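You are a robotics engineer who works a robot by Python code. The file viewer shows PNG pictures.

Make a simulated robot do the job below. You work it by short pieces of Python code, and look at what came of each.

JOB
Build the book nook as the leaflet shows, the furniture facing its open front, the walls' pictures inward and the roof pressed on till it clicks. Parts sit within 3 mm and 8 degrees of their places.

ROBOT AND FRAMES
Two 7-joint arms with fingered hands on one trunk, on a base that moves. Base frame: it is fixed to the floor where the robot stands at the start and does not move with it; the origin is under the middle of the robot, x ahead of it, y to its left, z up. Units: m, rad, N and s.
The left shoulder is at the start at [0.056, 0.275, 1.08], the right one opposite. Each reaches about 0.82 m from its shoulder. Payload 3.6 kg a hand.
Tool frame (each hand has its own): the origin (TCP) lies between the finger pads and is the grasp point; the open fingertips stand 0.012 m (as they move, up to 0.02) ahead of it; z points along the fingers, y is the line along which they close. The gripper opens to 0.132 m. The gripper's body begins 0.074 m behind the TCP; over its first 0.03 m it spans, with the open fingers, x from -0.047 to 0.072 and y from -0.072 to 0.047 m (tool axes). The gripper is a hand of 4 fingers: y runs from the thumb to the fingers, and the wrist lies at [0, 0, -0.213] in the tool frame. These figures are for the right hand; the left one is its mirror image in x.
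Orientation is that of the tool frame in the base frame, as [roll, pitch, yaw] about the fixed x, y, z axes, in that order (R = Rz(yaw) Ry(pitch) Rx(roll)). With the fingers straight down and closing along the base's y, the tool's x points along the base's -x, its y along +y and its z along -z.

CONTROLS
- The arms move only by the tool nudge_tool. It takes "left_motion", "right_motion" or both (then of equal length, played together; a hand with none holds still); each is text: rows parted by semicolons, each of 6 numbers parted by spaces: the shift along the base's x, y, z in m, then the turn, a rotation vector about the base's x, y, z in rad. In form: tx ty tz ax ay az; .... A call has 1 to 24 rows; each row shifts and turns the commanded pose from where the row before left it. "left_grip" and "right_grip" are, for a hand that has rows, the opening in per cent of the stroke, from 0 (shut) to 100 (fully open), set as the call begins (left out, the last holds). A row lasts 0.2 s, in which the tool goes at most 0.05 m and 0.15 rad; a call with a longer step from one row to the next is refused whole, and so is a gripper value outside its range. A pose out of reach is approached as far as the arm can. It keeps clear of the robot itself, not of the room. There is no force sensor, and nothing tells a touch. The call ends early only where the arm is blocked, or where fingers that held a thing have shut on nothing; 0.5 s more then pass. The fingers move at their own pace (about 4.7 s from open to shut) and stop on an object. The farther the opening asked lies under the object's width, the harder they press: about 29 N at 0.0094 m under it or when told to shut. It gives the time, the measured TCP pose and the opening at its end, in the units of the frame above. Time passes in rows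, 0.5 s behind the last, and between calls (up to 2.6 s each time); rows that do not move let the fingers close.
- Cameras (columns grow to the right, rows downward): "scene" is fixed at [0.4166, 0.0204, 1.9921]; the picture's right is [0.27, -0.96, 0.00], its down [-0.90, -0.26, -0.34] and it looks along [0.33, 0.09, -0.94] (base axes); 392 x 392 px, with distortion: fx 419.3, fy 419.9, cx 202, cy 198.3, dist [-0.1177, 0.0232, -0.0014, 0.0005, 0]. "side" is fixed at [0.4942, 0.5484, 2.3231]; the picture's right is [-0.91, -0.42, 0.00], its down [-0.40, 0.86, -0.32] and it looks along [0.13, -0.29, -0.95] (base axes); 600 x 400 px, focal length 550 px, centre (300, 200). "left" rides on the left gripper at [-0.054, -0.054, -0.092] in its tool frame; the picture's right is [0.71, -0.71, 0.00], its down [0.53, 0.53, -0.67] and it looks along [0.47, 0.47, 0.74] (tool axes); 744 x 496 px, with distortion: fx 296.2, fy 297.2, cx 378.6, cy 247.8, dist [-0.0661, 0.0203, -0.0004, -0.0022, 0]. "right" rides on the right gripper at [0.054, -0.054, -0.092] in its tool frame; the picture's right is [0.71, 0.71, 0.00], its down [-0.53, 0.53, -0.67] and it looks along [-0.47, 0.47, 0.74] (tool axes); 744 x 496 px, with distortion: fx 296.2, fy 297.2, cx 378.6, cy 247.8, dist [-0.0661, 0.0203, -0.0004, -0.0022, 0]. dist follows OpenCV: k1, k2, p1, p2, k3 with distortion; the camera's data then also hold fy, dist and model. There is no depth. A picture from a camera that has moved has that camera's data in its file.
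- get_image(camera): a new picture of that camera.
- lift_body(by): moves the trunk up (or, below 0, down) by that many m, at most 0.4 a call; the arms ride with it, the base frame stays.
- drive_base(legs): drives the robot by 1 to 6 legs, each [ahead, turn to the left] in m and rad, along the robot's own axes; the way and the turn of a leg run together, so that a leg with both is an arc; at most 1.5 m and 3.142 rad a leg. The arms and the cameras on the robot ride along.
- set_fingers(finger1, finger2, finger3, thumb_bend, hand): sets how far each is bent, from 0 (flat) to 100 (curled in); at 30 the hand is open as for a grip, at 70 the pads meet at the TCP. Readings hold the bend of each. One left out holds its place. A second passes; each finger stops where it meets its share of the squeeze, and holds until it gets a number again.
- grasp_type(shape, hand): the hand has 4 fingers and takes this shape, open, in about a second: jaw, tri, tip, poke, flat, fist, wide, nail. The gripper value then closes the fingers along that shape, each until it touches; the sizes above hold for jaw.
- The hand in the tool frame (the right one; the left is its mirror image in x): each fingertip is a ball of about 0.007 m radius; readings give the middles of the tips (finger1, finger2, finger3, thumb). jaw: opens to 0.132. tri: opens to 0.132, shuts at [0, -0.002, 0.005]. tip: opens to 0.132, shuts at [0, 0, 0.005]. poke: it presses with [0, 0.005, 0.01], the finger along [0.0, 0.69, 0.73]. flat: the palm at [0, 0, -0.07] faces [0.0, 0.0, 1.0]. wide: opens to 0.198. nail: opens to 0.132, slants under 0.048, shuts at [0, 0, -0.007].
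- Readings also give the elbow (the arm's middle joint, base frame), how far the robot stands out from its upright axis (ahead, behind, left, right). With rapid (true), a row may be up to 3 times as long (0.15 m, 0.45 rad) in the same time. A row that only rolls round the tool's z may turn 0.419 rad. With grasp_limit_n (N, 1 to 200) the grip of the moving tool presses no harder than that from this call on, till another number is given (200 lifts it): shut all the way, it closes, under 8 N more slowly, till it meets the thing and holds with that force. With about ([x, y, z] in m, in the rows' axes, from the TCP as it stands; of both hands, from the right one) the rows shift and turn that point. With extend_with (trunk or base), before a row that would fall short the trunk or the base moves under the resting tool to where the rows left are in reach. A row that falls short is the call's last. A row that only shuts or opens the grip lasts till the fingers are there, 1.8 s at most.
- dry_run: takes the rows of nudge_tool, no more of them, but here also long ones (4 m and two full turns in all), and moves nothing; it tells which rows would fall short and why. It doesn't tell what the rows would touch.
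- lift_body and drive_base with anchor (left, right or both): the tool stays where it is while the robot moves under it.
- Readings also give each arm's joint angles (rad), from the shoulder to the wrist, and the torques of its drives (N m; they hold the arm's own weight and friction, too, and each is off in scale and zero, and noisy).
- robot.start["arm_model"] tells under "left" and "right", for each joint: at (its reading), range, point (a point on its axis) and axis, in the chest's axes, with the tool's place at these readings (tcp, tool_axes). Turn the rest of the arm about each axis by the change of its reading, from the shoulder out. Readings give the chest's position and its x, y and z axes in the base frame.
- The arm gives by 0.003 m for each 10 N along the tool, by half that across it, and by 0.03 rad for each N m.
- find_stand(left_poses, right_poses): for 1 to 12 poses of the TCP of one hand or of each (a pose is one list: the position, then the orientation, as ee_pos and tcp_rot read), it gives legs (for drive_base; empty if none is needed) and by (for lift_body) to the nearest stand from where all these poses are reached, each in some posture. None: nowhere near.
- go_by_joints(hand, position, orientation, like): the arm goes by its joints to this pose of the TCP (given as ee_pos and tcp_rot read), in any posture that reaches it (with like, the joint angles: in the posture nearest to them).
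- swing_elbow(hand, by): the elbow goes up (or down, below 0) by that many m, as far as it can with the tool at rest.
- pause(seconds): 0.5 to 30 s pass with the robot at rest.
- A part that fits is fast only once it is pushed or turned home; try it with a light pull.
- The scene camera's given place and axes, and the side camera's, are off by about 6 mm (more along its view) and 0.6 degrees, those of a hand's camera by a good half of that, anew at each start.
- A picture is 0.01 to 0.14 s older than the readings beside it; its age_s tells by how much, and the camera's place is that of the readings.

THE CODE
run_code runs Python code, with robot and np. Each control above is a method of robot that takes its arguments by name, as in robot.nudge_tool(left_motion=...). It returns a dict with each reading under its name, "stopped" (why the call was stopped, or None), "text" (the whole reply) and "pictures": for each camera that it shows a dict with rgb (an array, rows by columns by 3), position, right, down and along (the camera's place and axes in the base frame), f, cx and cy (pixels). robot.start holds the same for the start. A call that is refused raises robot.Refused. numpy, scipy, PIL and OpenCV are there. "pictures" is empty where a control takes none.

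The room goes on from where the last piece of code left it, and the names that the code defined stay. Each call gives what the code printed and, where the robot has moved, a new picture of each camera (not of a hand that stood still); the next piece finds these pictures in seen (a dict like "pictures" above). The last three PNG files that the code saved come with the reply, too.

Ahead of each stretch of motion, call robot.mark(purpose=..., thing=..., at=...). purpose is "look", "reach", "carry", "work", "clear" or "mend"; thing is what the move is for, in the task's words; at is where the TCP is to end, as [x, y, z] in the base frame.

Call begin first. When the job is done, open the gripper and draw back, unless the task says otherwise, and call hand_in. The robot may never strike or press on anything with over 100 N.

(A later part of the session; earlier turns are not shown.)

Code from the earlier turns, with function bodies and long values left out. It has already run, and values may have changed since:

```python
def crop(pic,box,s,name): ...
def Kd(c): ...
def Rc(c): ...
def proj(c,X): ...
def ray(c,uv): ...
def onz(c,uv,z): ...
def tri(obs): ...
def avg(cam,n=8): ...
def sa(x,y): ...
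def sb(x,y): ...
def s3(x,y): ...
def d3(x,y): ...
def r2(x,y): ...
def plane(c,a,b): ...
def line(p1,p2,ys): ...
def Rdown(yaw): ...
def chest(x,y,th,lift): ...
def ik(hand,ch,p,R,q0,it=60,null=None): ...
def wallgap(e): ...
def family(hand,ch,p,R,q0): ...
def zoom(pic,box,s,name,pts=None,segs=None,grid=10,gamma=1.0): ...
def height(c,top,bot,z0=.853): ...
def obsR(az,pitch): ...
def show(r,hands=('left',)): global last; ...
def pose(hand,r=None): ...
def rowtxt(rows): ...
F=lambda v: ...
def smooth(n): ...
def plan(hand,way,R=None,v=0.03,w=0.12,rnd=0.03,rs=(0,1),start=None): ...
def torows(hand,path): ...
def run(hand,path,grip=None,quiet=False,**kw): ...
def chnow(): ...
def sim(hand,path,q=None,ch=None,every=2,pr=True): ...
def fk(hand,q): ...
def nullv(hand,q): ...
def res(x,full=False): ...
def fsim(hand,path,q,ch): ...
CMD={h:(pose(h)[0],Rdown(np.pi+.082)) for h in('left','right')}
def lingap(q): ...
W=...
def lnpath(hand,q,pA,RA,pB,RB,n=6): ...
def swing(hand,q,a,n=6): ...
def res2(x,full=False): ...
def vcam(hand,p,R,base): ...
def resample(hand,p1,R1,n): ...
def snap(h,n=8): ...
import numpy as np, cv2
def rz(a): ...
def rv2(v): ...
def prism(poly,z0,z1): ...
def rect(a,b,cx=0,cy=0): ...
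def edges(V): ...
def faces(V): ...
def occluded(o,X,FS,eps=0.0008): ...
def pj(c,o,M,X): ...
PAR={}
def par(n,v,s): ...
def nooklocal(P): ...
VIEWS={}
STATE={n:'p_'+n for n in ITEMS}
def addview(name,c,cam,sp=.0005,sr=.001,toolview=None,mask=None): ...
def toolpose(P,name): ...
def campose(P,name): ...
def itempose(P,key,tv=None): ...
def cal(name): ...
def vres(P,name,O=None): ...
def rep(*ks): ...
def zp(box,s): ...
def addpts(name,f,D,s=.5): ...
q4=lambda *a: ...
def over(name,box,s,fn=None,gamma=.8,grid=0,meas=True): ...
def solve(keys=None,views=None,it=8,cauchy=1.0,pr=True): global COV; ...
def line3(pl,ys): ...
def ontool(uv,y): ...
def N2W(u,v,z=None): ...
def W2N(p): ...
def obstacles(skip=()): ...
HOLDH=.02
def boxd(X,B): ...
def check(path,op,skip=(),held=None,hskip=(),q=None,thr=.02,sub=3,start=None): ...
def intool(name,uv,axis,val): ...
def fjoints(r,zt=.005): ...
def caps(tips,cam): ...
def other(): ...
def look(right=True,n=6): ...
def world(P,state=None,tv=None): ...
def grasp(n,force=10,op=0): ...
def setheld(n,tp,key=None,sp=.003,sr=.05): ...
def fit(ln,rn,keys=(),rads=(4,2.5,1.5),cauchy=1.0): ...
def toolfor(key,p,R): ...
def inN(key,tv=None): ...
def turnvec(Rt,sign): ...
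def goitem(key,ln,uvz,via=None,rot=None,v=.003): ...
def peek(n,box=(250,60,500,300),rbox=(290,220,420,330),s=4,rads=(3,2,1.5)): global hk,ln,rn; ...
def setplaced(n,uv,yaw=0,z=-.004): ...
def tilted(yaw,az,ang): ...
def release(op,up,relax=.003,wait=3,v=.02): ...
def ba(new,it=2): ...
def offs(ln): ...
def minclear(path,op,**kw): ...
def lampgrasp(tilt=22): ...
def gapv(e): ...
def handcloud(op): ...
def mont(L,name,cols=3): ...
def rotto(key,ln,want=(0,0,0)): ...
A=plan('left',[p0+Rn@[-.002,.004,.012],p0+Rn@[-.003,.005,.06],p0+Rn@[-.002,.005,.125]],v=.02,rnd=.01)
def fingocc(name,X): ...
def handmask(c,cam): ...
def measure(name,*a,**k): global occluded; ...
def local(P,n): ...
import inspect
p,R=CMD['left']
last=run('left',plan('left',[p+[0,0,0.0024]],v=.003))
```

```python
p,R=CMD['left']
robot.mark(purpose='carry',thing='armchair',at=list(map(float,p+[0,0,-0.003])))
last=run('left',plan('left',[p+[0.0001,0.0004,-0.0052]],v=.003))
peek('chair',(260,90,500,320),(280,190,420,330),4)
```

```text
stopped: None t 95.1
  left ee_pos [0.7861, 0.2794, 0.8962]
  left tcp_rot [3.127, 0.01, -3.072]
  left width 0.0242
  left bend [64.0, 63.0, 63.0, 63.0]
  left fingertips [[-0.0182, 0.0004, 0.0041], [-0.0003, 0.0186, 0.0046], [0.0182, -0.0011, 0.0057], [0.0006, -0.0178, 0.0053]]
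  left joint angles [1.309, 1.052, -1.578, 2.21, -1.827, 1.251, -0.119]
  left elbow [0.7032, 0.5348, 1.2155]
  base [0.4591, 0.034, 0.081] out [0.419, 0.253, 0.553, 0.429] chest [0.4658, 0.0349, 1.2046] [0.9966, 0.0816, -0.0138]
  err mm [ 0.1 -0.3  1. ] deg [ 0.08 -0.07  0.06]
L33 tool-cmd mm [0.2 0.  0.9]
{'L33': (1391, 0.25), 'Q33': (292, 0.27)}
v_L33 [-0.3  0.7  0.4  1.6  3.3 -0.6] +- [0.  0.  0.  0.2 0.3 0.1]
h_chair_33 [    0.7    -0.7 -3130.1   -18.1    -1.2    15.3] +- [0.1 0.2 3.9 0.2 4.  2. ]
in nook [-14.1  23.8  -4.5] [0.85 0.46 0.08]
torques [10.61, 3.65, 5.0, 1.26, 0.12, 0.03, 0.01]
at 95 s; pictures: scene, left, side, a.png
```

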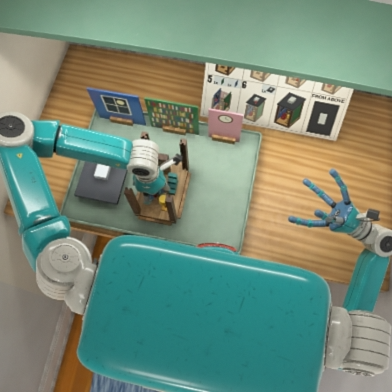

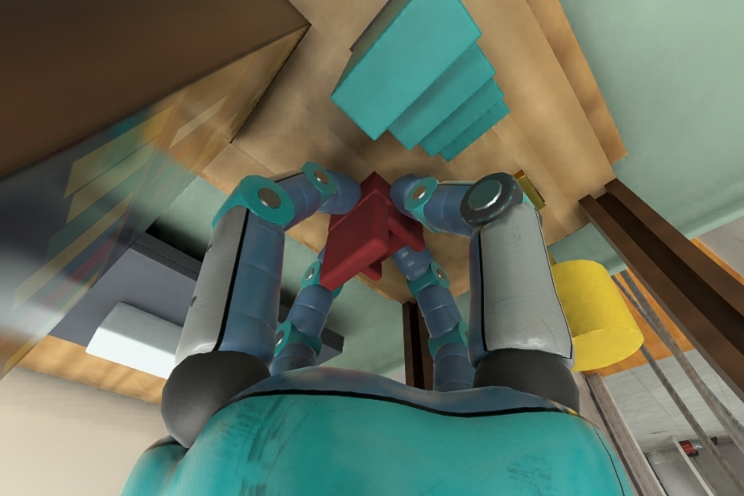

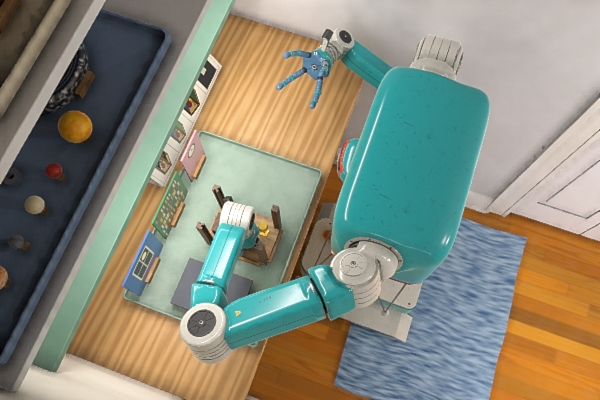

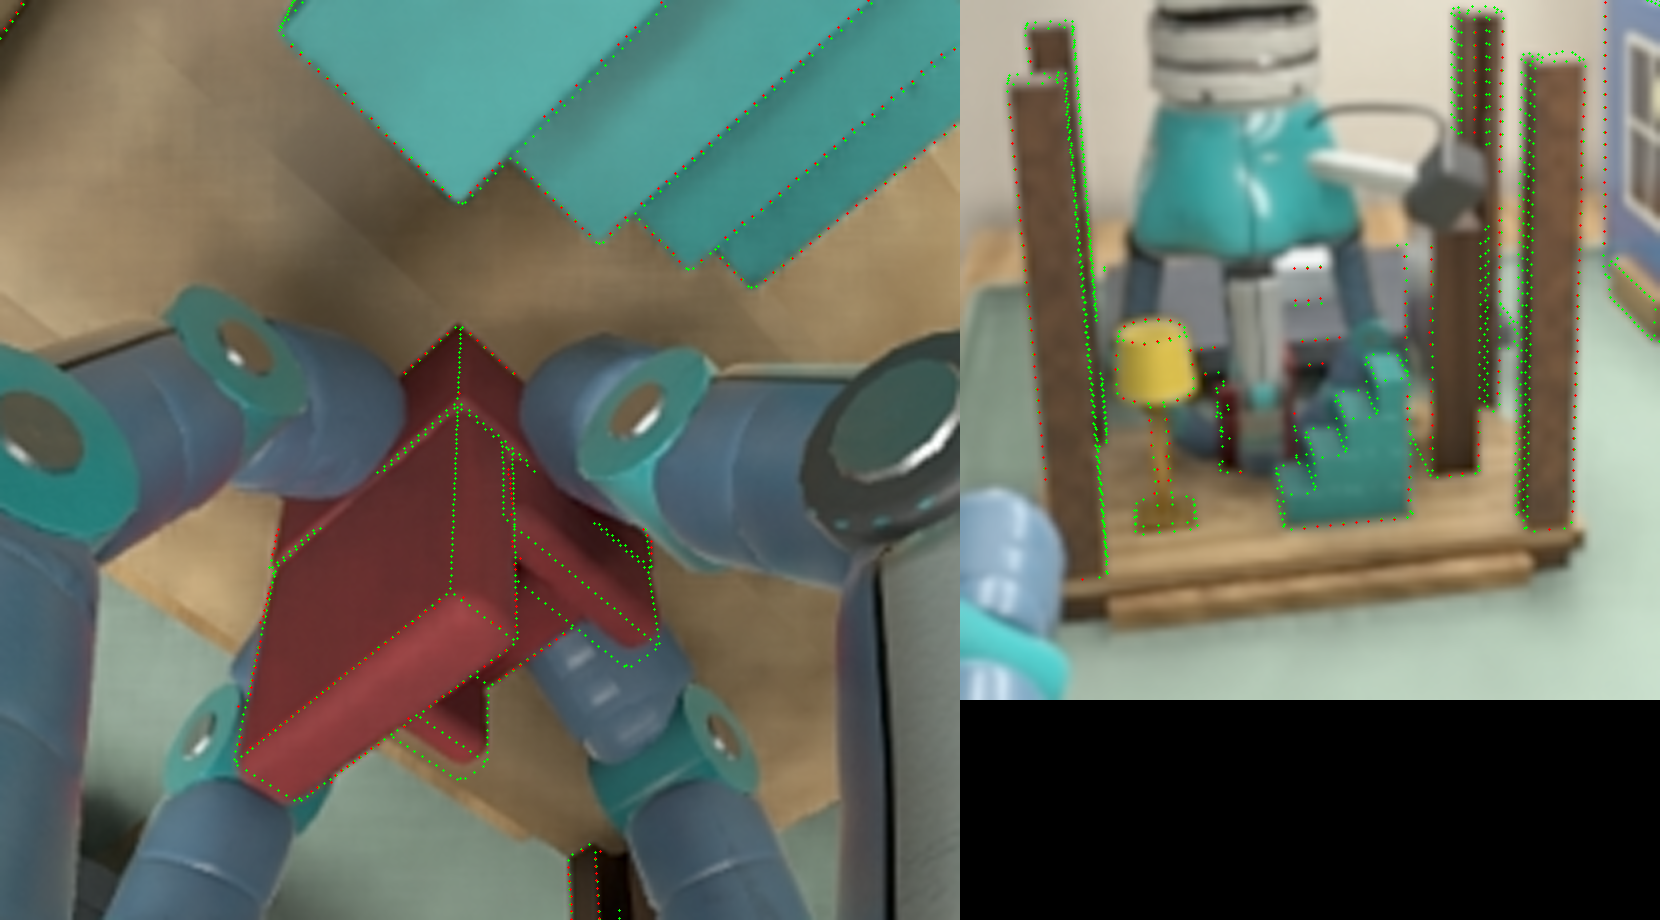

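```python
from PIL import Image
c1=snap('side',6);c2=snap('right',4);c3=snap('scene',4)
Image.fromarray(np.clip(c1['rgb'],0,255).astype(np.uint8)).resize((1800,1200),Image.LANCZOS).save('a.png')
Image.fromarray(np.clip(c2['rgb'],0,255).astype(np.uint8)).resize((1488,992),Image.LANCZOS).save('b.png')
A=[Image.fromarray(robot.start['pictures'][k]['rgb']) for k in('left','right')]
W=Image.new('RGB',(1488,496));W.paste(A[0],(0,0));W.paste(A[1],(744,0));W.save('c.png')
print(list(VIEWS.keys()))
print(W2N(np.array(c2['position'])),c2['along'])
```

```text
Traceback (most recent call last):
  File "code92", line 2, in <module>
    c1=snap('side',6);c2=snap('right',4);c3=snap('scene',4)
  File "code27", line 3, in snap
    c=avg(h,n);c['tool']=pose(h);c['cmd']=CMD[h];c['tips']=np.array(last[h+'_fingertips']);c['q']=np.array(last[h+'_joint angles']);return c
                         ~~~~^^^
  File "code11", line 4, in pose
    return np.array(r[hand+'_ee_pos']),Rot.from_euler('xyz',r[hand+'_tcp_rot']).as_matrix()
                    ~^^^^^^^^^^^^^^^^
KeyError: 'side_ee_pos'
at 95 s; pictures: none, as the robot has not moved
```

```python
c1=avg('side',6);c2=avg('right',4);c3=avg('scene',4)
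Image.fromarray(np.clip(c1['rgb'],0,255).astype(np.uint8)).resize((1800,1200),Image.LANCZOS).save('a.png')
Image.fromarray(np.clip(c2['rgb'],0,255).astype(np.uint8)).resize((1488,992),Image.LANCZOS).save('b.png')
A=[Image.fromarray(robot.start['pictures'][k]['rgb']) for k in('left','right')]
W=Image.new('RGB',(1488,496));W.paste(A[0],(0,0));W.paste(A[1],(744,0));W.save('c.png')
print(list(VIEWS.keys()))
print(W2N(np.array(c2['position'])),c2['along'])
```

```text
['S0', 'D0', 'L1', 'R6', 'L0', 'L2', 'Q2', 'L3', 'Q3', 'L4', 'Q4', 'L5', 'Q5', 'L6', 'Q6', 'L7', 'Q7', 'L8', 'Q8', 'L9', 'Q9', 'L10', 'Q10', 'L11', 'Q11', 'L12', 'Q12', 'L13', 'Q13', 'L14', 'Q14', 'L15', 'Q15', 'L16', 'Q16', 'L17', 'Q17', 'L18', 'Q18', 'L19', 'Q19', 'L20', 'Q20', 'L21', 'Q21', 'L22', 'Q22', 'L23', 'Q23', 'L24', 'Q24', 'L25', 'Q25', 'L26', 'Q26', 'L27', 'Q27', 'L28', 'Q28', 'L29', 'Q29', 'L30', 'Q30', 'L31', 'Q31', 'L32', 'Q32', 'L33', 'Q33']
[-0.0494 -0.4927  0.2437] [ 0.1308  0.9376 -0.322 ]
at 95 s; pictures: a.png, b.png, c.png
```

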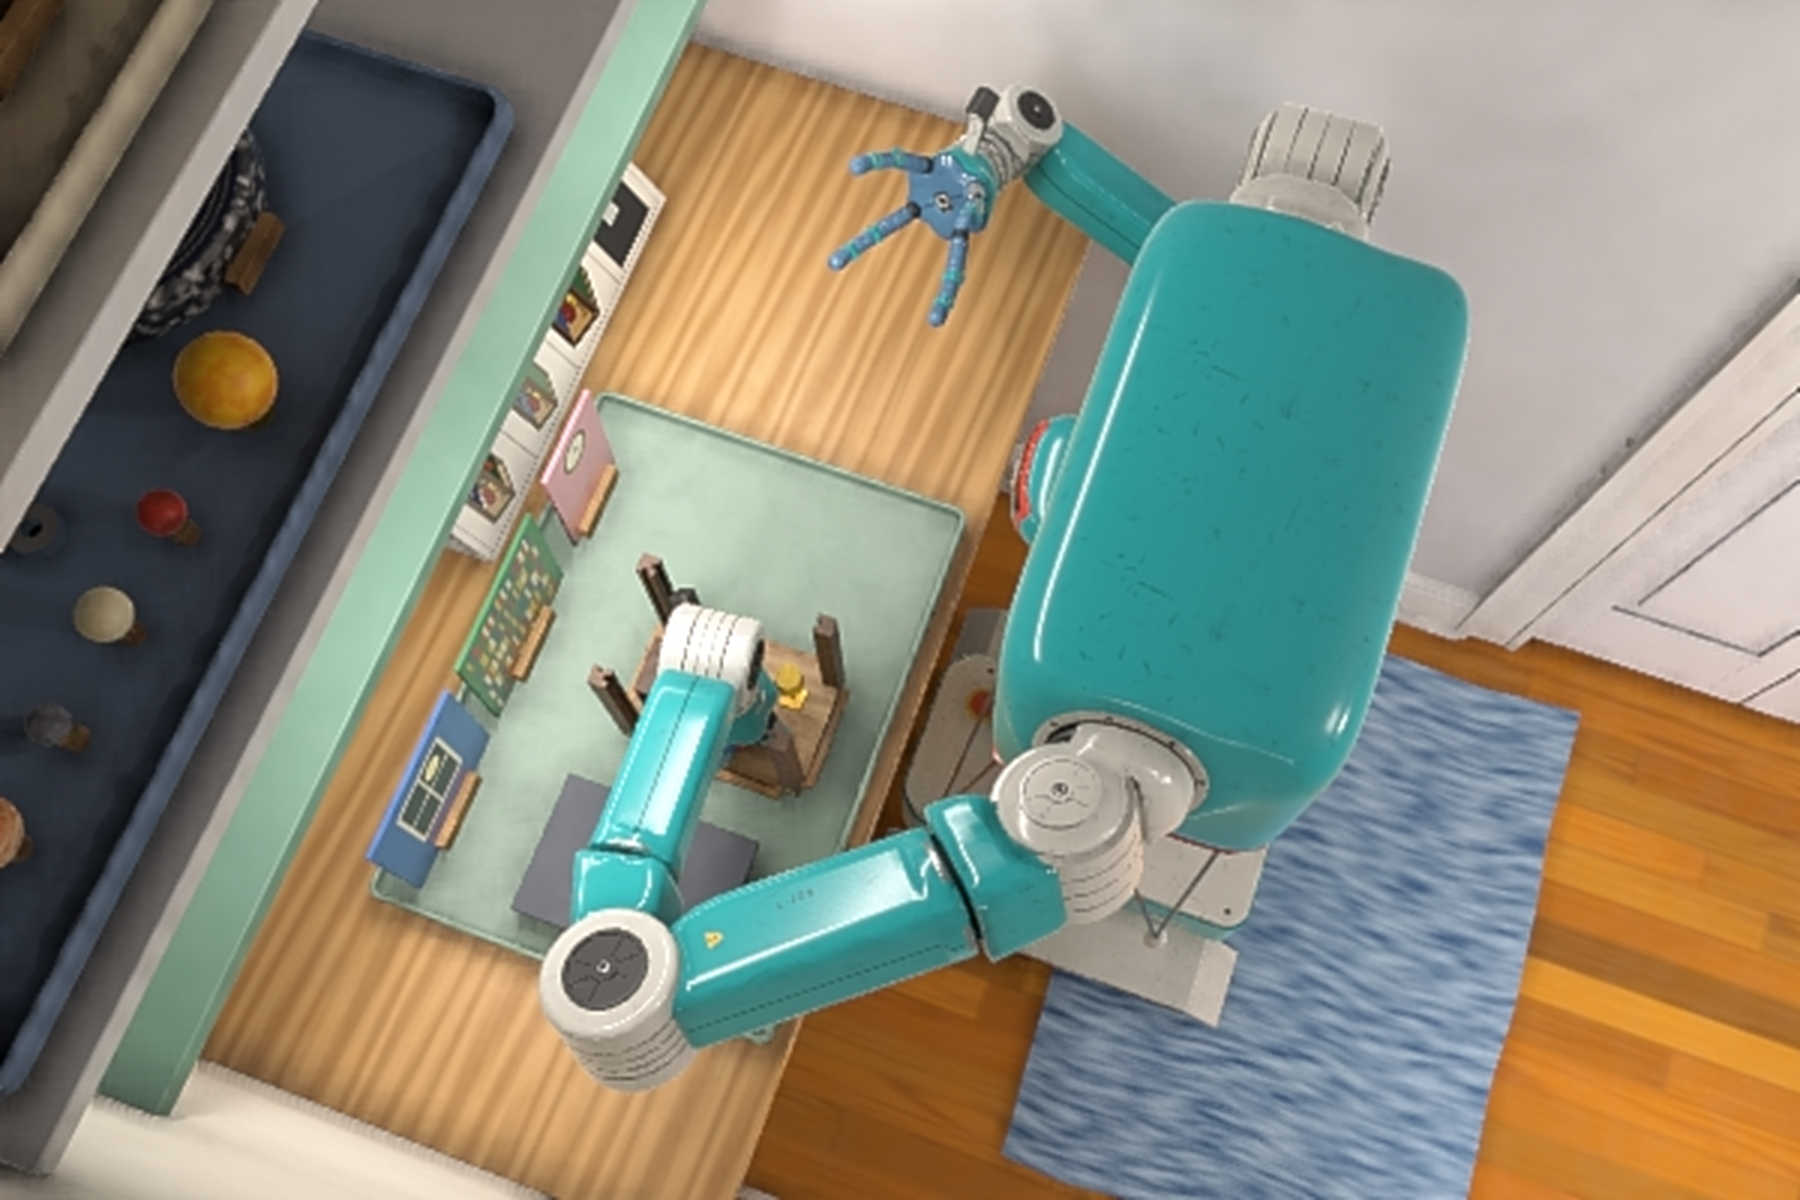

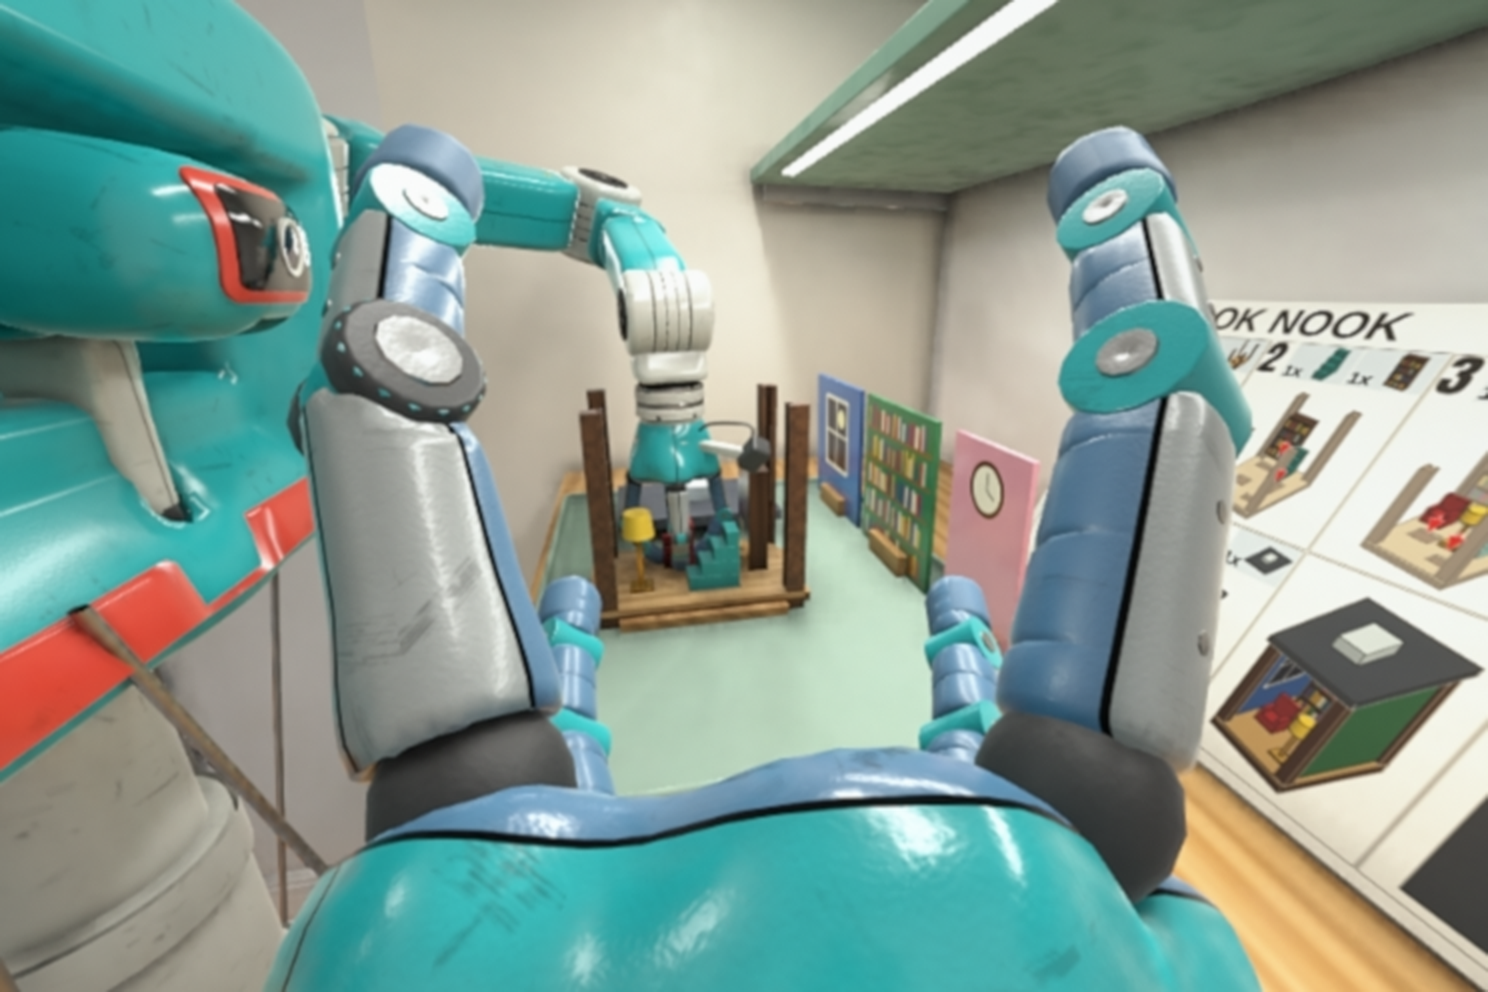

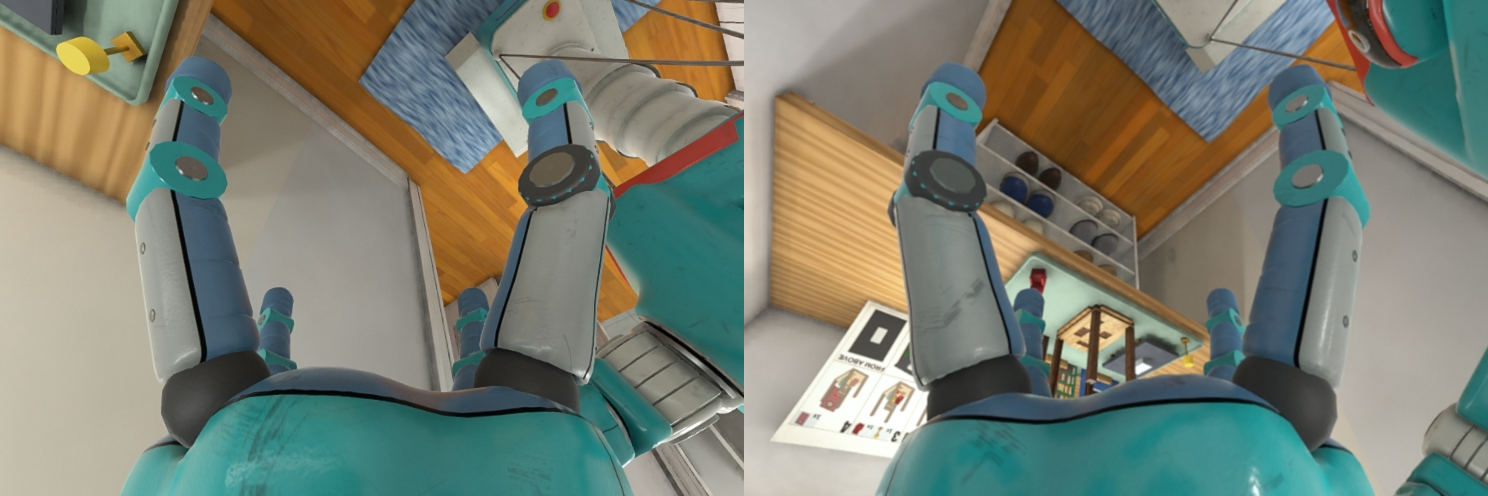

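```python
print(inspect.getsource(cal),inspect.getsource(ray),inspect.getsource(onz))
cs=cal('D0');print(cs['position'])
def onv(c,px,v):
    o=np.array(c['position']);dd=ray(c,px);a=W2N(o);b=W2N(o+dd)-a;t=(v-a[1])/b[1];x=a+t*b;return x+[0,0,PAR['nook'][2]]
for px in[(50,1172),(168,1113),(197,1060)]:
    try: print(px,onv(cs,np.array(px)/3,.4375).round(3))
    except Exception as e: print(e)
for px in[(487,560),(665,200)]:
    try: print(px,W2N(onz(cs,np.array(px)/3,.865)).round(3))
    except Exception as e: print(e)
```

```text
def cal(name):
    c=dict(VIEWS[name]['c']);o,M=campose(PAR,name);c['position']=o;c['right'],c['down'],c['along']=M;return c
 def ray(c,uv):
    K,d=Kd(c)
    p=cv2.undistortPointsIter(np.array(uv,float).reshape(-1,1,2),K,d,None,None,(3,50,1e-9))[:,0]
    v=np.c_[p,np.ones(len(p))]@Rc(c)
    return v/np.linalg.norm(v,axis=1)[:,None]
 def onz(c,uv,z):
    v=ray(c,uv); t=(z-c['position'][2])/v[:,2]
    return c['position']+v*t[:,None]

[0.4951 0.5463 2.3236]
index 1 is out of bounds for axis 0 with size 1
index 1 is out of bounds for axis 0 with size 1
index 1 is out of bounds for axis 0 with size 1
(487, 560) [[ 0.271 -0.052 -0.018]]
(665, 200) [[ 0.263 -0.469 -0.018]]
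at 95 s; pictures: none, as the robot has not moved
```

```python
def onv(c,px,v):
    o=np.array(c['position']);dd=ray(c,px)[0];a=W2N(o);b=W2N(o+dd)-a;t=(v-a[1])/b[1];x=a+t*b;return x+[0,0,PAR['nook'][2]]
for px in[(50,1172),(168,1113),(197,1060)]: print(px,onv(cs,np.array(px)/3,.4375).round(3))
cq=cal('Q33')
for px in[(752,180),(600,5),(700,5),(800,5),(900,5)]: print(px,onv(cq,np.array(px)/2,.4375).round(3),onv(cq,np.array(px)/2,0).round(3))
G=handcloud(10);print({k:(np.hypot(v[:,0],v[:,1])+v[:,3]).max().round(3) for k,v in G.items()},{k:(v[:,2].min().round(3),v[:,2].max().round(3)) for k,v in G.items()})
print(HOLDH)
```

```text
(50, 1172) [0.045 0.438 1.612]
(168, 1113) [0.132 0.438 1.317]
(197, 1060) [0.273 0.438 0.968]
(752, 180) [0.149 0.438 1.28 ] [0.054 0.    1.207]
(600, 5) [-0.052  0.438  1.483] [-0.052  0.     1.314]
(700, 5) [0.079 0.438 1.494] [0.017 0.    1.32 ]
(800, 5) [0.218 0.438 1.506] [ 0.091 -0.     1.326]
(900, 5) [0.367 0.438 1.52 ] [0.17  0.    1.334]
{'finger': np.float64(5.014), 'body': np.float64(0.047), 'camera': np.float64(0.099)} {'finger': (np.float64(-0.076), np.float64(0.005)), 'body': (np.float64(-0.175), np.float64(-0.073)), 'camera': (np.float64(-0.115), np.float64(-0.088))}
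0.02
at 95 s; pictures: none, as the robot has not moved
```

```python
NY=PAR['nook'][3]
def R6(x):  # x=[u,v,z_world,yaw_deg(rel. nook),tilt of wrist toward +u deg, toward +v deg]
    return rz(NY)@rv2(np.radians([-x[5],x[4],0]))@Rdown(np.radians(x[3]))
def P6(x): return np.r_[(PAR['nook'][:3]+rz(NY)@[x[0],x[1],0])[:2],x[2]]
def to6(p,R,near=180):
    a=rz(NY).T@(p-PAR['nook'][:3]);Rl=rz(NY).T@R;w=-Rl[:,2];ax=np.cross([0,0,1],w);s=np.linalg.norm(ax);rv=ax/s*np.arcsin(s) if s>1e-9 else ax
    R0=rv2(-rv)@Rl;y=np.degrees(np.arctan2(R0[1,0],R0[0,0]));y+=360*round((near-y)/360)
    return np.array([a[0],a[1],p[2],y,np.degrees(rv[1]),-np.degrees(rv[0])])
def plan6(way,start=None,v=.03,w=.12,rnd=.03,near=None):
    s0=start or CMD['left'];pts=[to6(*s0,near=way[0][3] if near is None else near)]+[np.array(x,float) for x in way]
    k=v/w*np.pi/180;L=lambda e:max(np.linalg.norm(e[:3]),k*np.linalg.norm(e[3:]))+1e-12
    rnd=np.ones(len(pts))*rnd if np.isscalar(rnd) else rnd;poly=[pts[0]]
    for i in range(1,len(pts)-1):
        a,b,c=pts[i-1:i+2];la,lc=L(a-b),L(c-b);ra=min(rnd[i-1],la/2);rc=min(rnd[i-1],lc/2)
        A=b+(a-b)/la*ra;B=b+(c-b)/lc*rc;poly+=[(1-t)**2*A+2*t*(1-t)*b+t*t*B for t in np.linspace(0,1,10)]
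    poly=np.array(poly+[pts[-1]]);s=np.r_[0,np.cumsum([L(e) for e in np.diff(poly,axis=0)])];n=1
    while np.diff(np.r_[0,smooth(n)]).max()*s[-1]>v+1e-9: n+=1
    X=np.array([[np.interp(t*s[-1],s,poly[:,j]) for j in range(6)] for t in smooth(n)])
    return [(P6(x),R6(x)) for x in X]
x0=to6(*CMD['left']);print(x0.round(4))
for n in('pink','green','blue','roof'): print(n,inN('p_'+n))
setplaced('chair',PAR['mk_chair'][:2])
p,R=CMD['left'];s=(p+[0,0,.002],R);x0=to6(*s)
wp=W2N(itempose(PAR,'p_pink')[0])
way=[np.r_[x0[:2],1.085,x0[3:]],[.10,-.075,1.085,150,-18,0],[wp[0]-.004,wp[1],1.05,135,-27,0]]
A=plan6(way,start=s,rnd=[.03,.05])
check(A,.0345,start=s,thr=.03)
sim('left',A,every=3)
B=plan6([[wp[0]-.002,wp[1],1.0,135,-12,0],[wp[0]-.001,wp[1],.984,135,0,0]],start=A[-1],v=.02)
check(A+B,.0345,start=s,thr=.03);
```

```text
[ -0.0135   0.0221   0.8952 179.3702  -0.5036  -0.7605]
pink (array([ 199.8, -139.6,  -15.7]), array([-0.  , -1.55, -0.05]))
green (array([199.9,  10.2, -15.7]), array([ 0.  , -1.58,  0.04]))
blue (array([199.8, 174.7, -15.7]), array([-0.  , -1.6 , -0.02]))
roof (array([ 20.1, 175. ,  -1. ]), array([0.  , 0.  , 0.02]))
17 rows; q end [ 1.69  0.59 -1.47  1.56 -1.85  1.3  -0.97] max|q| [1.7  1.2  1.56 2.28 1.85 1.48 0.97] elbow [0.783 0.384 1.279]
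    [('finger', 'chair', 1.3, 0), ('finger', 'chairarm1', 1.6, 0), ('finger', 'chairback', 3.4, 0), ('finger', 'case', 3.5, 0), ('finger', 'stairs0', 4.8, 0), ('finger', 'chairarm2', 5.1, 0), ('finger', 'floor', 5.3, 0), ('finger', 'stairs1', 7.3, 0), ('finger', 'pink', 8.5, 16), ('camera', 'BR', 9.6, 0), ('body', 'FL', 12.8, 0), ('finger', 'FL', 13.0, 0), ('finger', 'lampshade', 13.5, 0), ('body', 'case', 15.5, 0), ('wrist', 'shelf', 15.7, 16), ('finger', 'stairs2', 17.0, 0), ('finger', 'BR', 19.0, 12), ('finger', 'table', 21.0, 0), ('body', 'lampshade', 21.8, 0), ('camera', 'case', 22.1, 0), ('finger', 'lamp', 22.2, 0), ('finger', 'lampstem', 24.2, 0), ('forearm', 'shelf', 27.5, 16), ('finger', 'stairs3', 27.5, 0), ('wrist', 'strip', 29.5, 16)]
0 [0.786 0.28  0.909] [ 1.33  1.06 -1.56  2.22 -1.79  1.26 -0.13] el [0.703 0.537 1.218] gap 0.085 wr [0.784 0.277 1.122]
3 [0.786 0.28  0.99 ] [ 1.48  1.15 -1.46  2.28 -1.57  1.36 -0.16] el [0.692 0.543 1.267] gap 0.078 wr [0.784 0.277 1.203]
6 [0.791 0.276 1.076] [ 1.64  1.2  -1.35  2.25 -1.33  1.47 -0.23] el [0.68  0.541 1.311] gap 0.079 wr [0.787 0.273 1.288]
9 [0.859 0.227 1.085] [ 1.68  1.   -1.35  2.08 -1.5   1.46 -0.46] el [0.723 0.495 1.311] gap 0.128 wr [0.818 0.222 1.294]
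12 [0.93  0.179 1.076] [ 1.7   0.8  -1.4   1.87 -1.7   1.41 -0.71] el [0.758 0.444 1.301] gap 0.183 wr [0.858 0.173 1.276]
15 [0.998 0.14  1.053] [ 1.69  0.62 -1.46  1.6  -1.84  1.32 -0.93] el [0.781 0.392 1.282] gap 0.236 wr [0.904 0.133 1.244]
16 [1.008 0.135 1.05 ] [ 1.69  0.59 -1.47  1.56 -1.85  1.3  -0.97] el [0.783 0.384 1.279] gap 0.244 wr [0.911 0.127 1.24 ]
23 rows; q end [ 1.58  0.36 -1.42  0.97 -1.47  1.46 -1.45] max|q| [1.7  1.2  1.56 2.28 1.85 1.48 1.45] elbow [0.795 0.327 1.226]
    [('finger', 'chair', 1.3, 0), ('finger', 'chairarm1', 1.6, 0), ('finger', 'pink', 3.1, 18), ('finger', 'chairback', 3.4, 0), ('finger', 'case', 3.5, 0), ('finger', 'stairs0', 4.8, 0), ('finger', 'chairarm2', 5.1, 0), ('wrist', 'shelf', 5.2, 18), ('finger', 'floor', 5.3, 0), ('finger', 'stairs1', 7.3, 0), ('wrist', 'strip', 8.8, 19), ('camera', 'BR', 9.6, 0), ('body', 'FL', 12.8, 0), ('finger', 'FL', 13.0, 0), ('finger', 'lampshade', 13.5, 0), ('body', 'case', 15.5, 0), ('finger', 'stairs2', 17.0, 0), ('finger', 'BR', 19.0, 12), ('forearm', 'shelf', 19.9, 19), ('finger', 'table', 21.0, 0), ('body', 'lampshade', 21.8, 0), ('camera', 'case', 22.1, 0), ('finger', 'lamp', 22.2, 0), ('forearm', 'strip', 23.3, 20), ('finger', 'lampstem', 24.2, 0), ('finger', 'stairs3', 27.5, 0)]
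at 95 s; pictures: none, as the robot has not moved
```

```python
p,R=CMD['left'];s=(p+[0,0,.002],R)
U=plan('left',[[p[0],p[1],1.02]],start=s,v=.025)
q1=check(U,.0345,start=s,thr=.012)
way=[np.r_[x0[:2],1.088,x0[3:]],[.10,-.075,1.088,150,-20,0],[wp[0]+.002,wp[1],1.058,135,-34,0],[wp[0]+.004,wp[1],.992,135,-22,0],[wp[0]-.001,wp[1],.984,135,0,0]]
A=plan6(way,start=U[-1],rnd=[.04,.05,.012,.02])
check(A,.066,start=U[-1],q=q1,thr=.03);
```

```text
7 rows; q end [ 1.54  1.18 -1.42  2.28 -1.48  1.39 -0.18] max|q| [1.54 1.18 1.57 2.28 1.8  1.39 0.18] elbow [0.686 0.544 1.284]
    [('finger', 'chair', 1.3, 0), ('finger', 'chairarm1', 1.6, 0), ('finger', 'chairback', 3.4, 0), ('finger', 'case', 3.5, 0), ('finger', 'stairs0', 4.3, 0), ('finger', 'floor', 4.5, 0), ('finger', 'chairarm2', 5.1, 0), ('finger', 'stairs1', 7.2, 0), ('camera', 'BR', 9.6, 0)]
18 rows; q end [ 1.59  0.36 -1.42  0.97 -1.47  1.46 -1.45] max|q| [1.71 1.21 1.5  2.28 1.97 1.48 1.45] elbow [0.795 0.327 1.226]
    [('finger', 'pink', 5.6, 12), ('finger', 'FL', 12.0, 0), ('finger', 'BR', 14.6, 8), ('finger', 'BL', 29.4, 0), ('wrist', 'shelf', 29.5, 12)]
at 95 s; pictures: none, as the robot has not moved
```

```python
robot.mark(purpose='clear',thing='armchair',at=[float(p[0]),float(p[1]),1.02])
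last=release(26,[p[0],p[1],1.02],relax=.002,wait=3,v=.025)
ln,rn=look();fit(ln,rn,['n_chair']);print(inN('n_chair'))
mont([over(ln,(180,0,580,300),3),over(rn,(280,170,420,330),5)],'a.png',2)
```

```text
stopped: None t 97.9
  left ee_pos [0.7864, 0.2798, 1.0218]
  left tcp_rot [3.125, 0.012, -3.073]
  left width 0.0352
  left bend [60.0, 60.0, 60.0, 59.0]
  left fingertips [[-0.0235, 0.0, 0.0048], [-0.0003, 0.0238, 0.0053], [0.0242, 0.0001, 0.0054], [0.0007, -0.0238, 0.0054]]
  left joint angles [1.548, 1.185, -1.419, 2.286, -1.471, 1.398, -0.176]
  left elbow [0.6883, 0.545, 1.2845]
  base [0.4591, 0.034, 0.081] out [0.419, 0.252, 0.56, 0.429] chest [0.4659, 0.0347, 1.2041] [0.9966, 0.0816, -0.014]
  err mm [0.4 0.1 1.8] deg [ 0.2  -0.18  0.01]
L34 tool-cmd mm [-0.1  0.9  1.4]
{'L34': (2277, 0.08), 'Q34': (346, 0.27)}
v_L34 [ 0.1 -0.4  0.2 -0.5  0.3  0.3] +- [0.  0.  0.  0.2 0.2 0.2]
n_chair [-13.9  24.9  23.2  -5.    6.5  24. ] +- [ 0.3  0.7  6.9  1.  15.7  4.8]
(array([-13.9,  24.9,  -5. ]), array([0.36, 1.38, 1.33]))
at 98 s; pictures: scene, left, side, a.png
```

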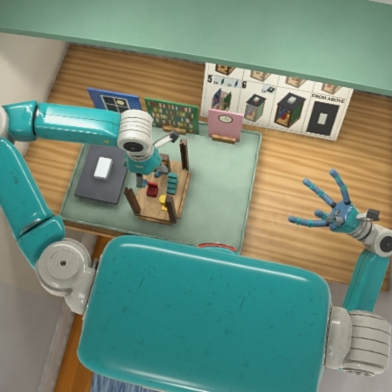

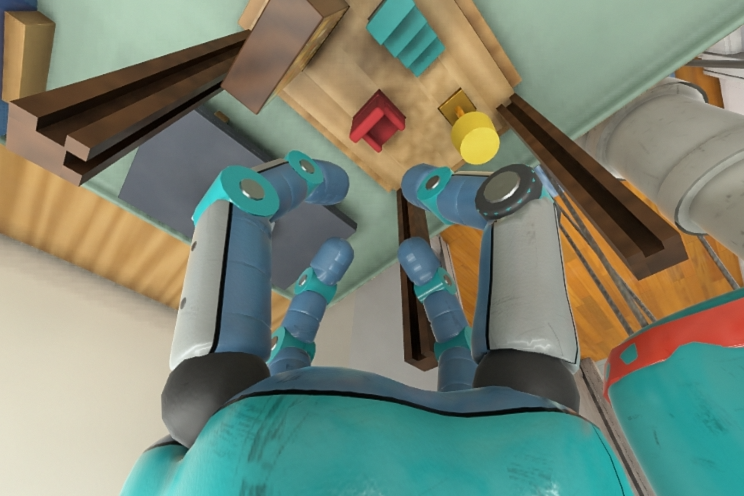

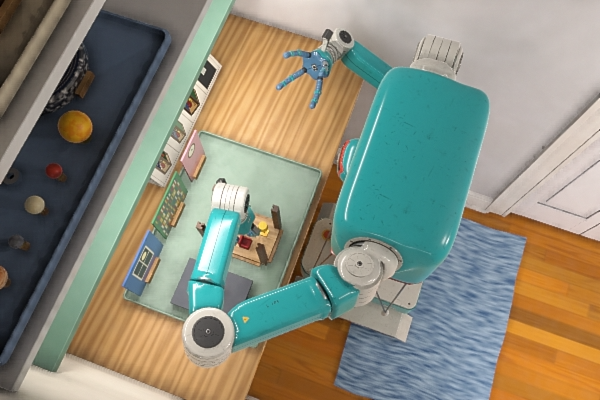

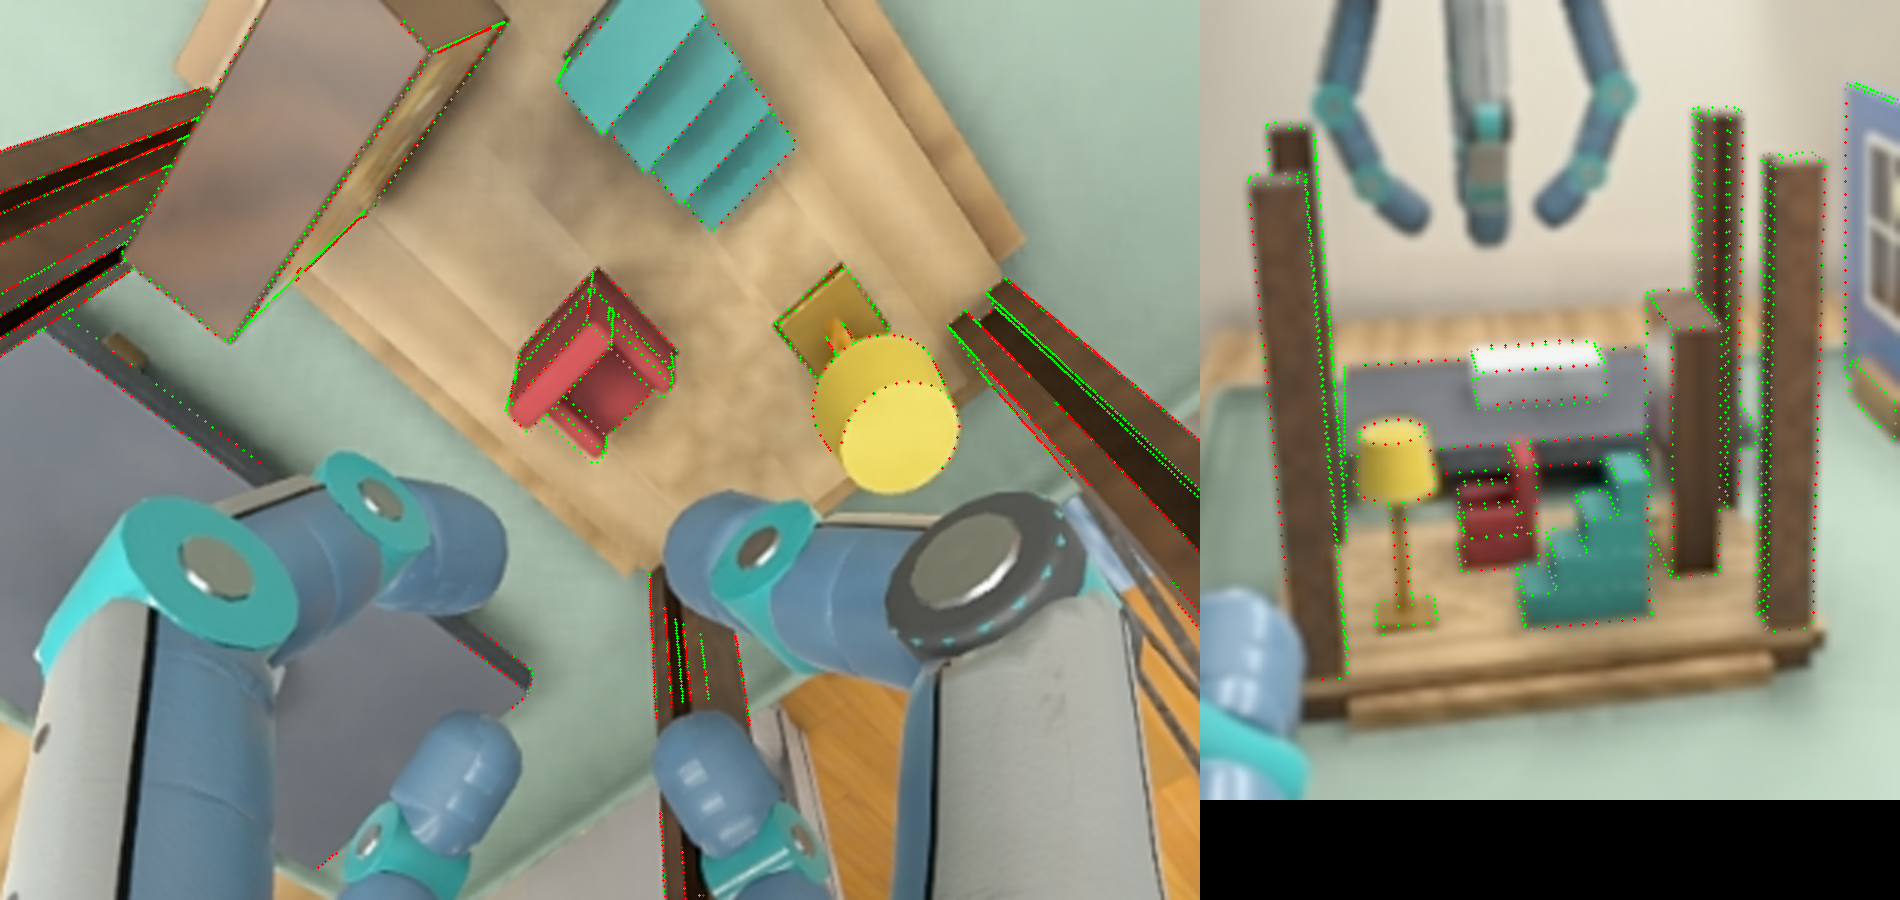

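```python
x0=to6(*CMD['left'])
for a,b,c in[(.006,1.066,.008),(.009,1.07,.008),(.009,1.07,.006)]:
    way=[np.r_[x0[:2],1.092,x0[3:]],[.10,-.075,1.092,150,-20,0],[wp[0]+a,wp[1],b,135,-32,0],[wp[0]+c,wp[1],.996,135,-20,0],[wp[0]-.001,wp[1],.984,135,0,0]]
    A=plan6(way,rnd=[.04,.05,.015,.02])
    qg=check(A,.066,thr=.03)
print(robot.dry_run(left_motion=rowtxt(torows('left',A)))['text'][:400])
old=STATE['pink'];setheld('pink',A[-1]);print(PAR['h_pink'])
xg=np.array(way[-1])
way2=[xg+[0,0,.03,0,0,0],[.085,wp[1]+.005,1.012,135,0,0],[.078,wp[1]+.02,1.185,135,0,0],[.078,0,1.185,135,0,0],[.078,0,1.167,135,0,0]]
C=plan6(way2,start=A[-1],rnd=[.005,.03,.03,.01])
check(C,.013,start=A[-1],q=qg,held=('pink','h_pink'),thr=.03)
STATE['pink']=old
```

```text
18 rows; q end [ 1.59  0.36 -1.42  0.97 -1.47  1.46 -1.45] max|q| [1.72 1.21 1.49 2.28 1.91 1.49 1.45] elbow [0.796 0.327 1.226]
    [('finger', 'pink', 2.0, 12), ('finger', 'FL', 12.0, 0), ('wrist', 'shelf', 14.3, 12), ('finger', 'BR', 19.4, 8), ('wrist', 'strip', 23.3, 13), ('forearm', 'shelf', 27.5, 12), ('finger', 'BL', 29.4, 0), ('forearm', 'strip', 29.5, 16)]
18 rows; q end [ 1.59  0.36 -1.42  0.97 -1.47  1.46 -1.45] max|q| [1.72 1.21 1.49 2.28 1.9  1.48 1.45] elbow [0.796 0.327 1.226]
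    [('finger', 'pink', 0.3, 12), ('wrist', 'shelf', 11.4, 12), ('finger', 'FL', 12.0, 0), ('finger', 'BR', 20.5, 8), ('wrist', 'strip', 21.9, 13), ('forearm', 'shelf', 24.4, 12), ('finger', 'BL', 29.4, 0), ('forearm', 'strip', 29.6, 16)]
18 rows; q end [ 1.59  0.36 -1.42  0.97 -1.47  1.46 -1.45] max|q| [1.72 1.21 1.49 2.28 1.9  1.48 1.45] elbow [0.796 0.327 1.226]
    [('finger', 'pink', 1.1, 12), ('finger', 'FL', 12.0, 0), ('wrist', 'shelf', 12.1, 12), ('finger', 'BR', 20.5, 8), ('wrist', 'strip', 22.9, 13), ('forearm', 'shelf', 24.8, 12), ('finger', 'BL', 29.4, 0), ('forearm', 'strip', 29.6, 16)]
every row is in reach
left fingertips at the last pose, as now bent (base frame): [[1.03, 0.121, 0.98], [1.027, 0.154, 0.98], [0.993, 0.152, 0.98], [0.996, 0.118, 0.98]]
[-0.0007 -0.0007 -2.3571 -0.1168  0.     -0.0271]
16 rows; q end [ 1.73  1.03 -1.21  1.76 -1.23  1.72 -1.22] max|q| [1.84 1.03 1.41 1.76 1.46 1.75 1.45] elbow [0.715 0.498 1.327]
    [('HELD', 'holder_pink', -8.2, 0), ('forearm', 'strip', 3.8, 1), ('HELD', 'table', 3.9, 0), ('HELD', 'BR', 7.0, 15), ('HELD', 'BL', 7.0, 15), ('wrist', 'strip', 9.1, 1), ('forearm', 'shelf', 9.1, 1), ('wrist', 'shelf', 15.2, 5), ('body', 'shelf', 19.8, 10), ('HELD', 'green', 29.6, 1)]
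at 98 s; pictures: scene, side
```

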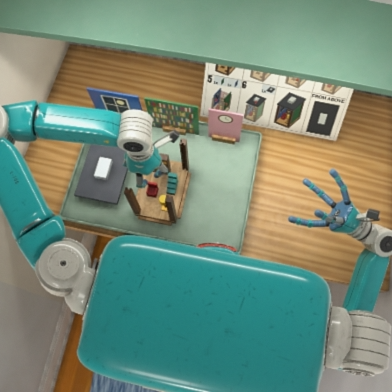

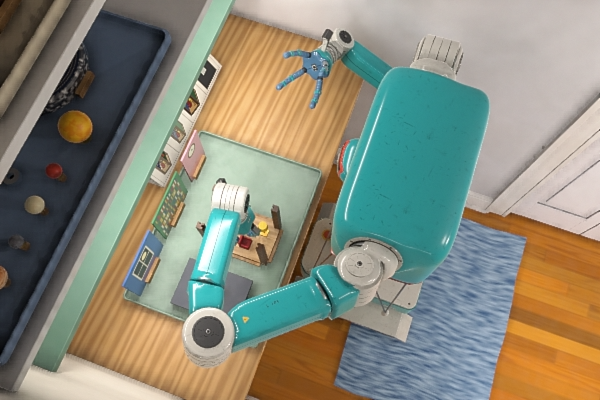

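```python
for a,b,c in[(-.005,1.062,.002),(-.004,1.066,.001),(-.003,1.062,.0)]:
    way=[np.r_[x0[:2],1.092,x0[3:]],[.10,-.075,1.092,150,-20,0],[wp[0]+a,wp[1],b,135,-30,0],[wp[0]+c,wp[1],.998,135,-18,0],[wp[0]-.0015,wp[1],.980,135,0,0]]
    A=plan6(way,rnd=[.04,.05,.015,.02],v=.025)
    qg=check(A,.066,thr=.03)
```

```text
20 rows; q end [ 1.58  0.36 -1.42  0.97 -1.47  1.45 -1.45] max|q| [1.72 1.21 1.48 2.28 1.88 1.49 1.45] elbow [0.796 0.327 1.224]
    [('finger', 'pink', 10.9, 15), ('finger', 'FL', 12.0, 0), ('wrist', 'shelf', 13.6, 15), ('finger', 'BR', 18.5, 10), ('wrist', 'strip', 20.2, 16), ('body', 'pink', 27.3, 19), ('forearm', 'shelf', 28.2, 15), ('finger', 'BL', 29.2, 0)]
20 rows; q end [ 1.58  0.36 -1.42  0.97 -1.47  1.45 -1.45] max|q| [1.72 1.21 1.48 2.28 1.87 1.49 1.45] elbow [0.796 0.327 1.224]
    [('finger', 'pink', 11.3, 14), ('finger', 'FL', 12.0, 0), ('wrist', 'shelf', 12.1, 15), ('finger', 'BR', 19.6, 9), ('wrist', 'strip', 19.9, 16), ('forearm', 'shelf', 26.5, 14), ('body', 'pink', 27.3, 19), ('finger', 'BL', 29.3, 0)]
20 rows; q end [ 1.58  0.36 -1.42  0.97 -1.47  1.45 -1.45] max|q| [1.72 1.21 1.48 2.28 1.88 1.49 1.45] elbow [0.796 0.327 1.224]
    [('finger', 'pink', 11.1, 14), ('finger', 'FL', 12.0, 0), ('wrist', 'shelf', 13.6, 15), ('finger', 'BR', 18.6, 10), ('wrist', 'strip', 20.7, 16), ('body', 'pink', 27.3, 19), ('forearm', 'shelf', 27.8, 14), ('finger', 'BL', 29.2, 0)]
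at 98 s; pictures: none, as the robot has not moved
```

```python
way=[np.r_[x0[:2],1.092,x0[3:]],[.10,-.075,1.092,150,-20,0],[wp[0]-.005,wp[1],1.062,135,-31,0],[wp[0]-.003,wp[1],1.030,135,-27,0]]
A=plan6(way,rnd=[.04,.05,.015],v=.028);check(A,.066,thr=.03)
robot.mark(purpose='reach',thing='pink back wall',at=list(map(float,P6([wp[0],wp[1],.98]))))
last=run('left',A,grip=50)
ln,rn=look();fit(ln,rn,[])
mont([over(ln,(100,0,660,400),2),over(rn,(372,0,652,320),3)],'a.png',2)
```

```text
15 rows; q end [ 1.67  0.57 -1.49  1.56 -1.88  1.28 -0.95] max|q| [1.72 1.21 1.49 2.28 1.9  1.49 0.95] elbow [0.785 0.383 1.269]
    [('finger', 'FL', 12.0, 0), ('finger', 'pink', 12.0, 13), ('finger', 'BR', 18.5, 9), ('wrist', 'shelf', 26.3, 14), ('finger', 'BL', 29.3, 0)]
stopped: None t 101.2
  left ee_pos [1.0106, 0.1348, 1.0313]
  left tcp_rot [2.794, 0.33, 2.378]
  left width 0.0659
  left bend [50.0, 50.0, 50.0, 50.0]
  left fingertips [[-0.0394, -0.0001, 0.0053], [0.0003, 0.0391, 0.005], [0.0391, 0.0002, 0.0053], [0.0003, -0.039, 0.0049]]
  left joint angles [1.662, 0.581, -1.487, 1.569, -1.892, 1.278, -0.949]
  left elbow [0.7854, 0.3806, 1.2715]
  base [0.4591, 0.034, 0.081] out [0.594, 0.252, 0.388, 0.429] chest [0.4661, 0.0348, 1.2048] [0.9966, 0.0816, -0.014]
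  err mm [ 2.  -0.3  1.3] deg [-0.06 -0.2   0.02]
L35 tool-cmd mm [1.  0.8 0.5]
{'L35': (1126, 0.17), 'Q35': (331, 0.31)}
v_L35 [-0.6  0.2 -0.7 -2.7 -0.4 -2.1] +- [0.1 0.1 0.1 0.4 0.5 0.3]
at 101 s; pictures: scene, left, side, a.png
```

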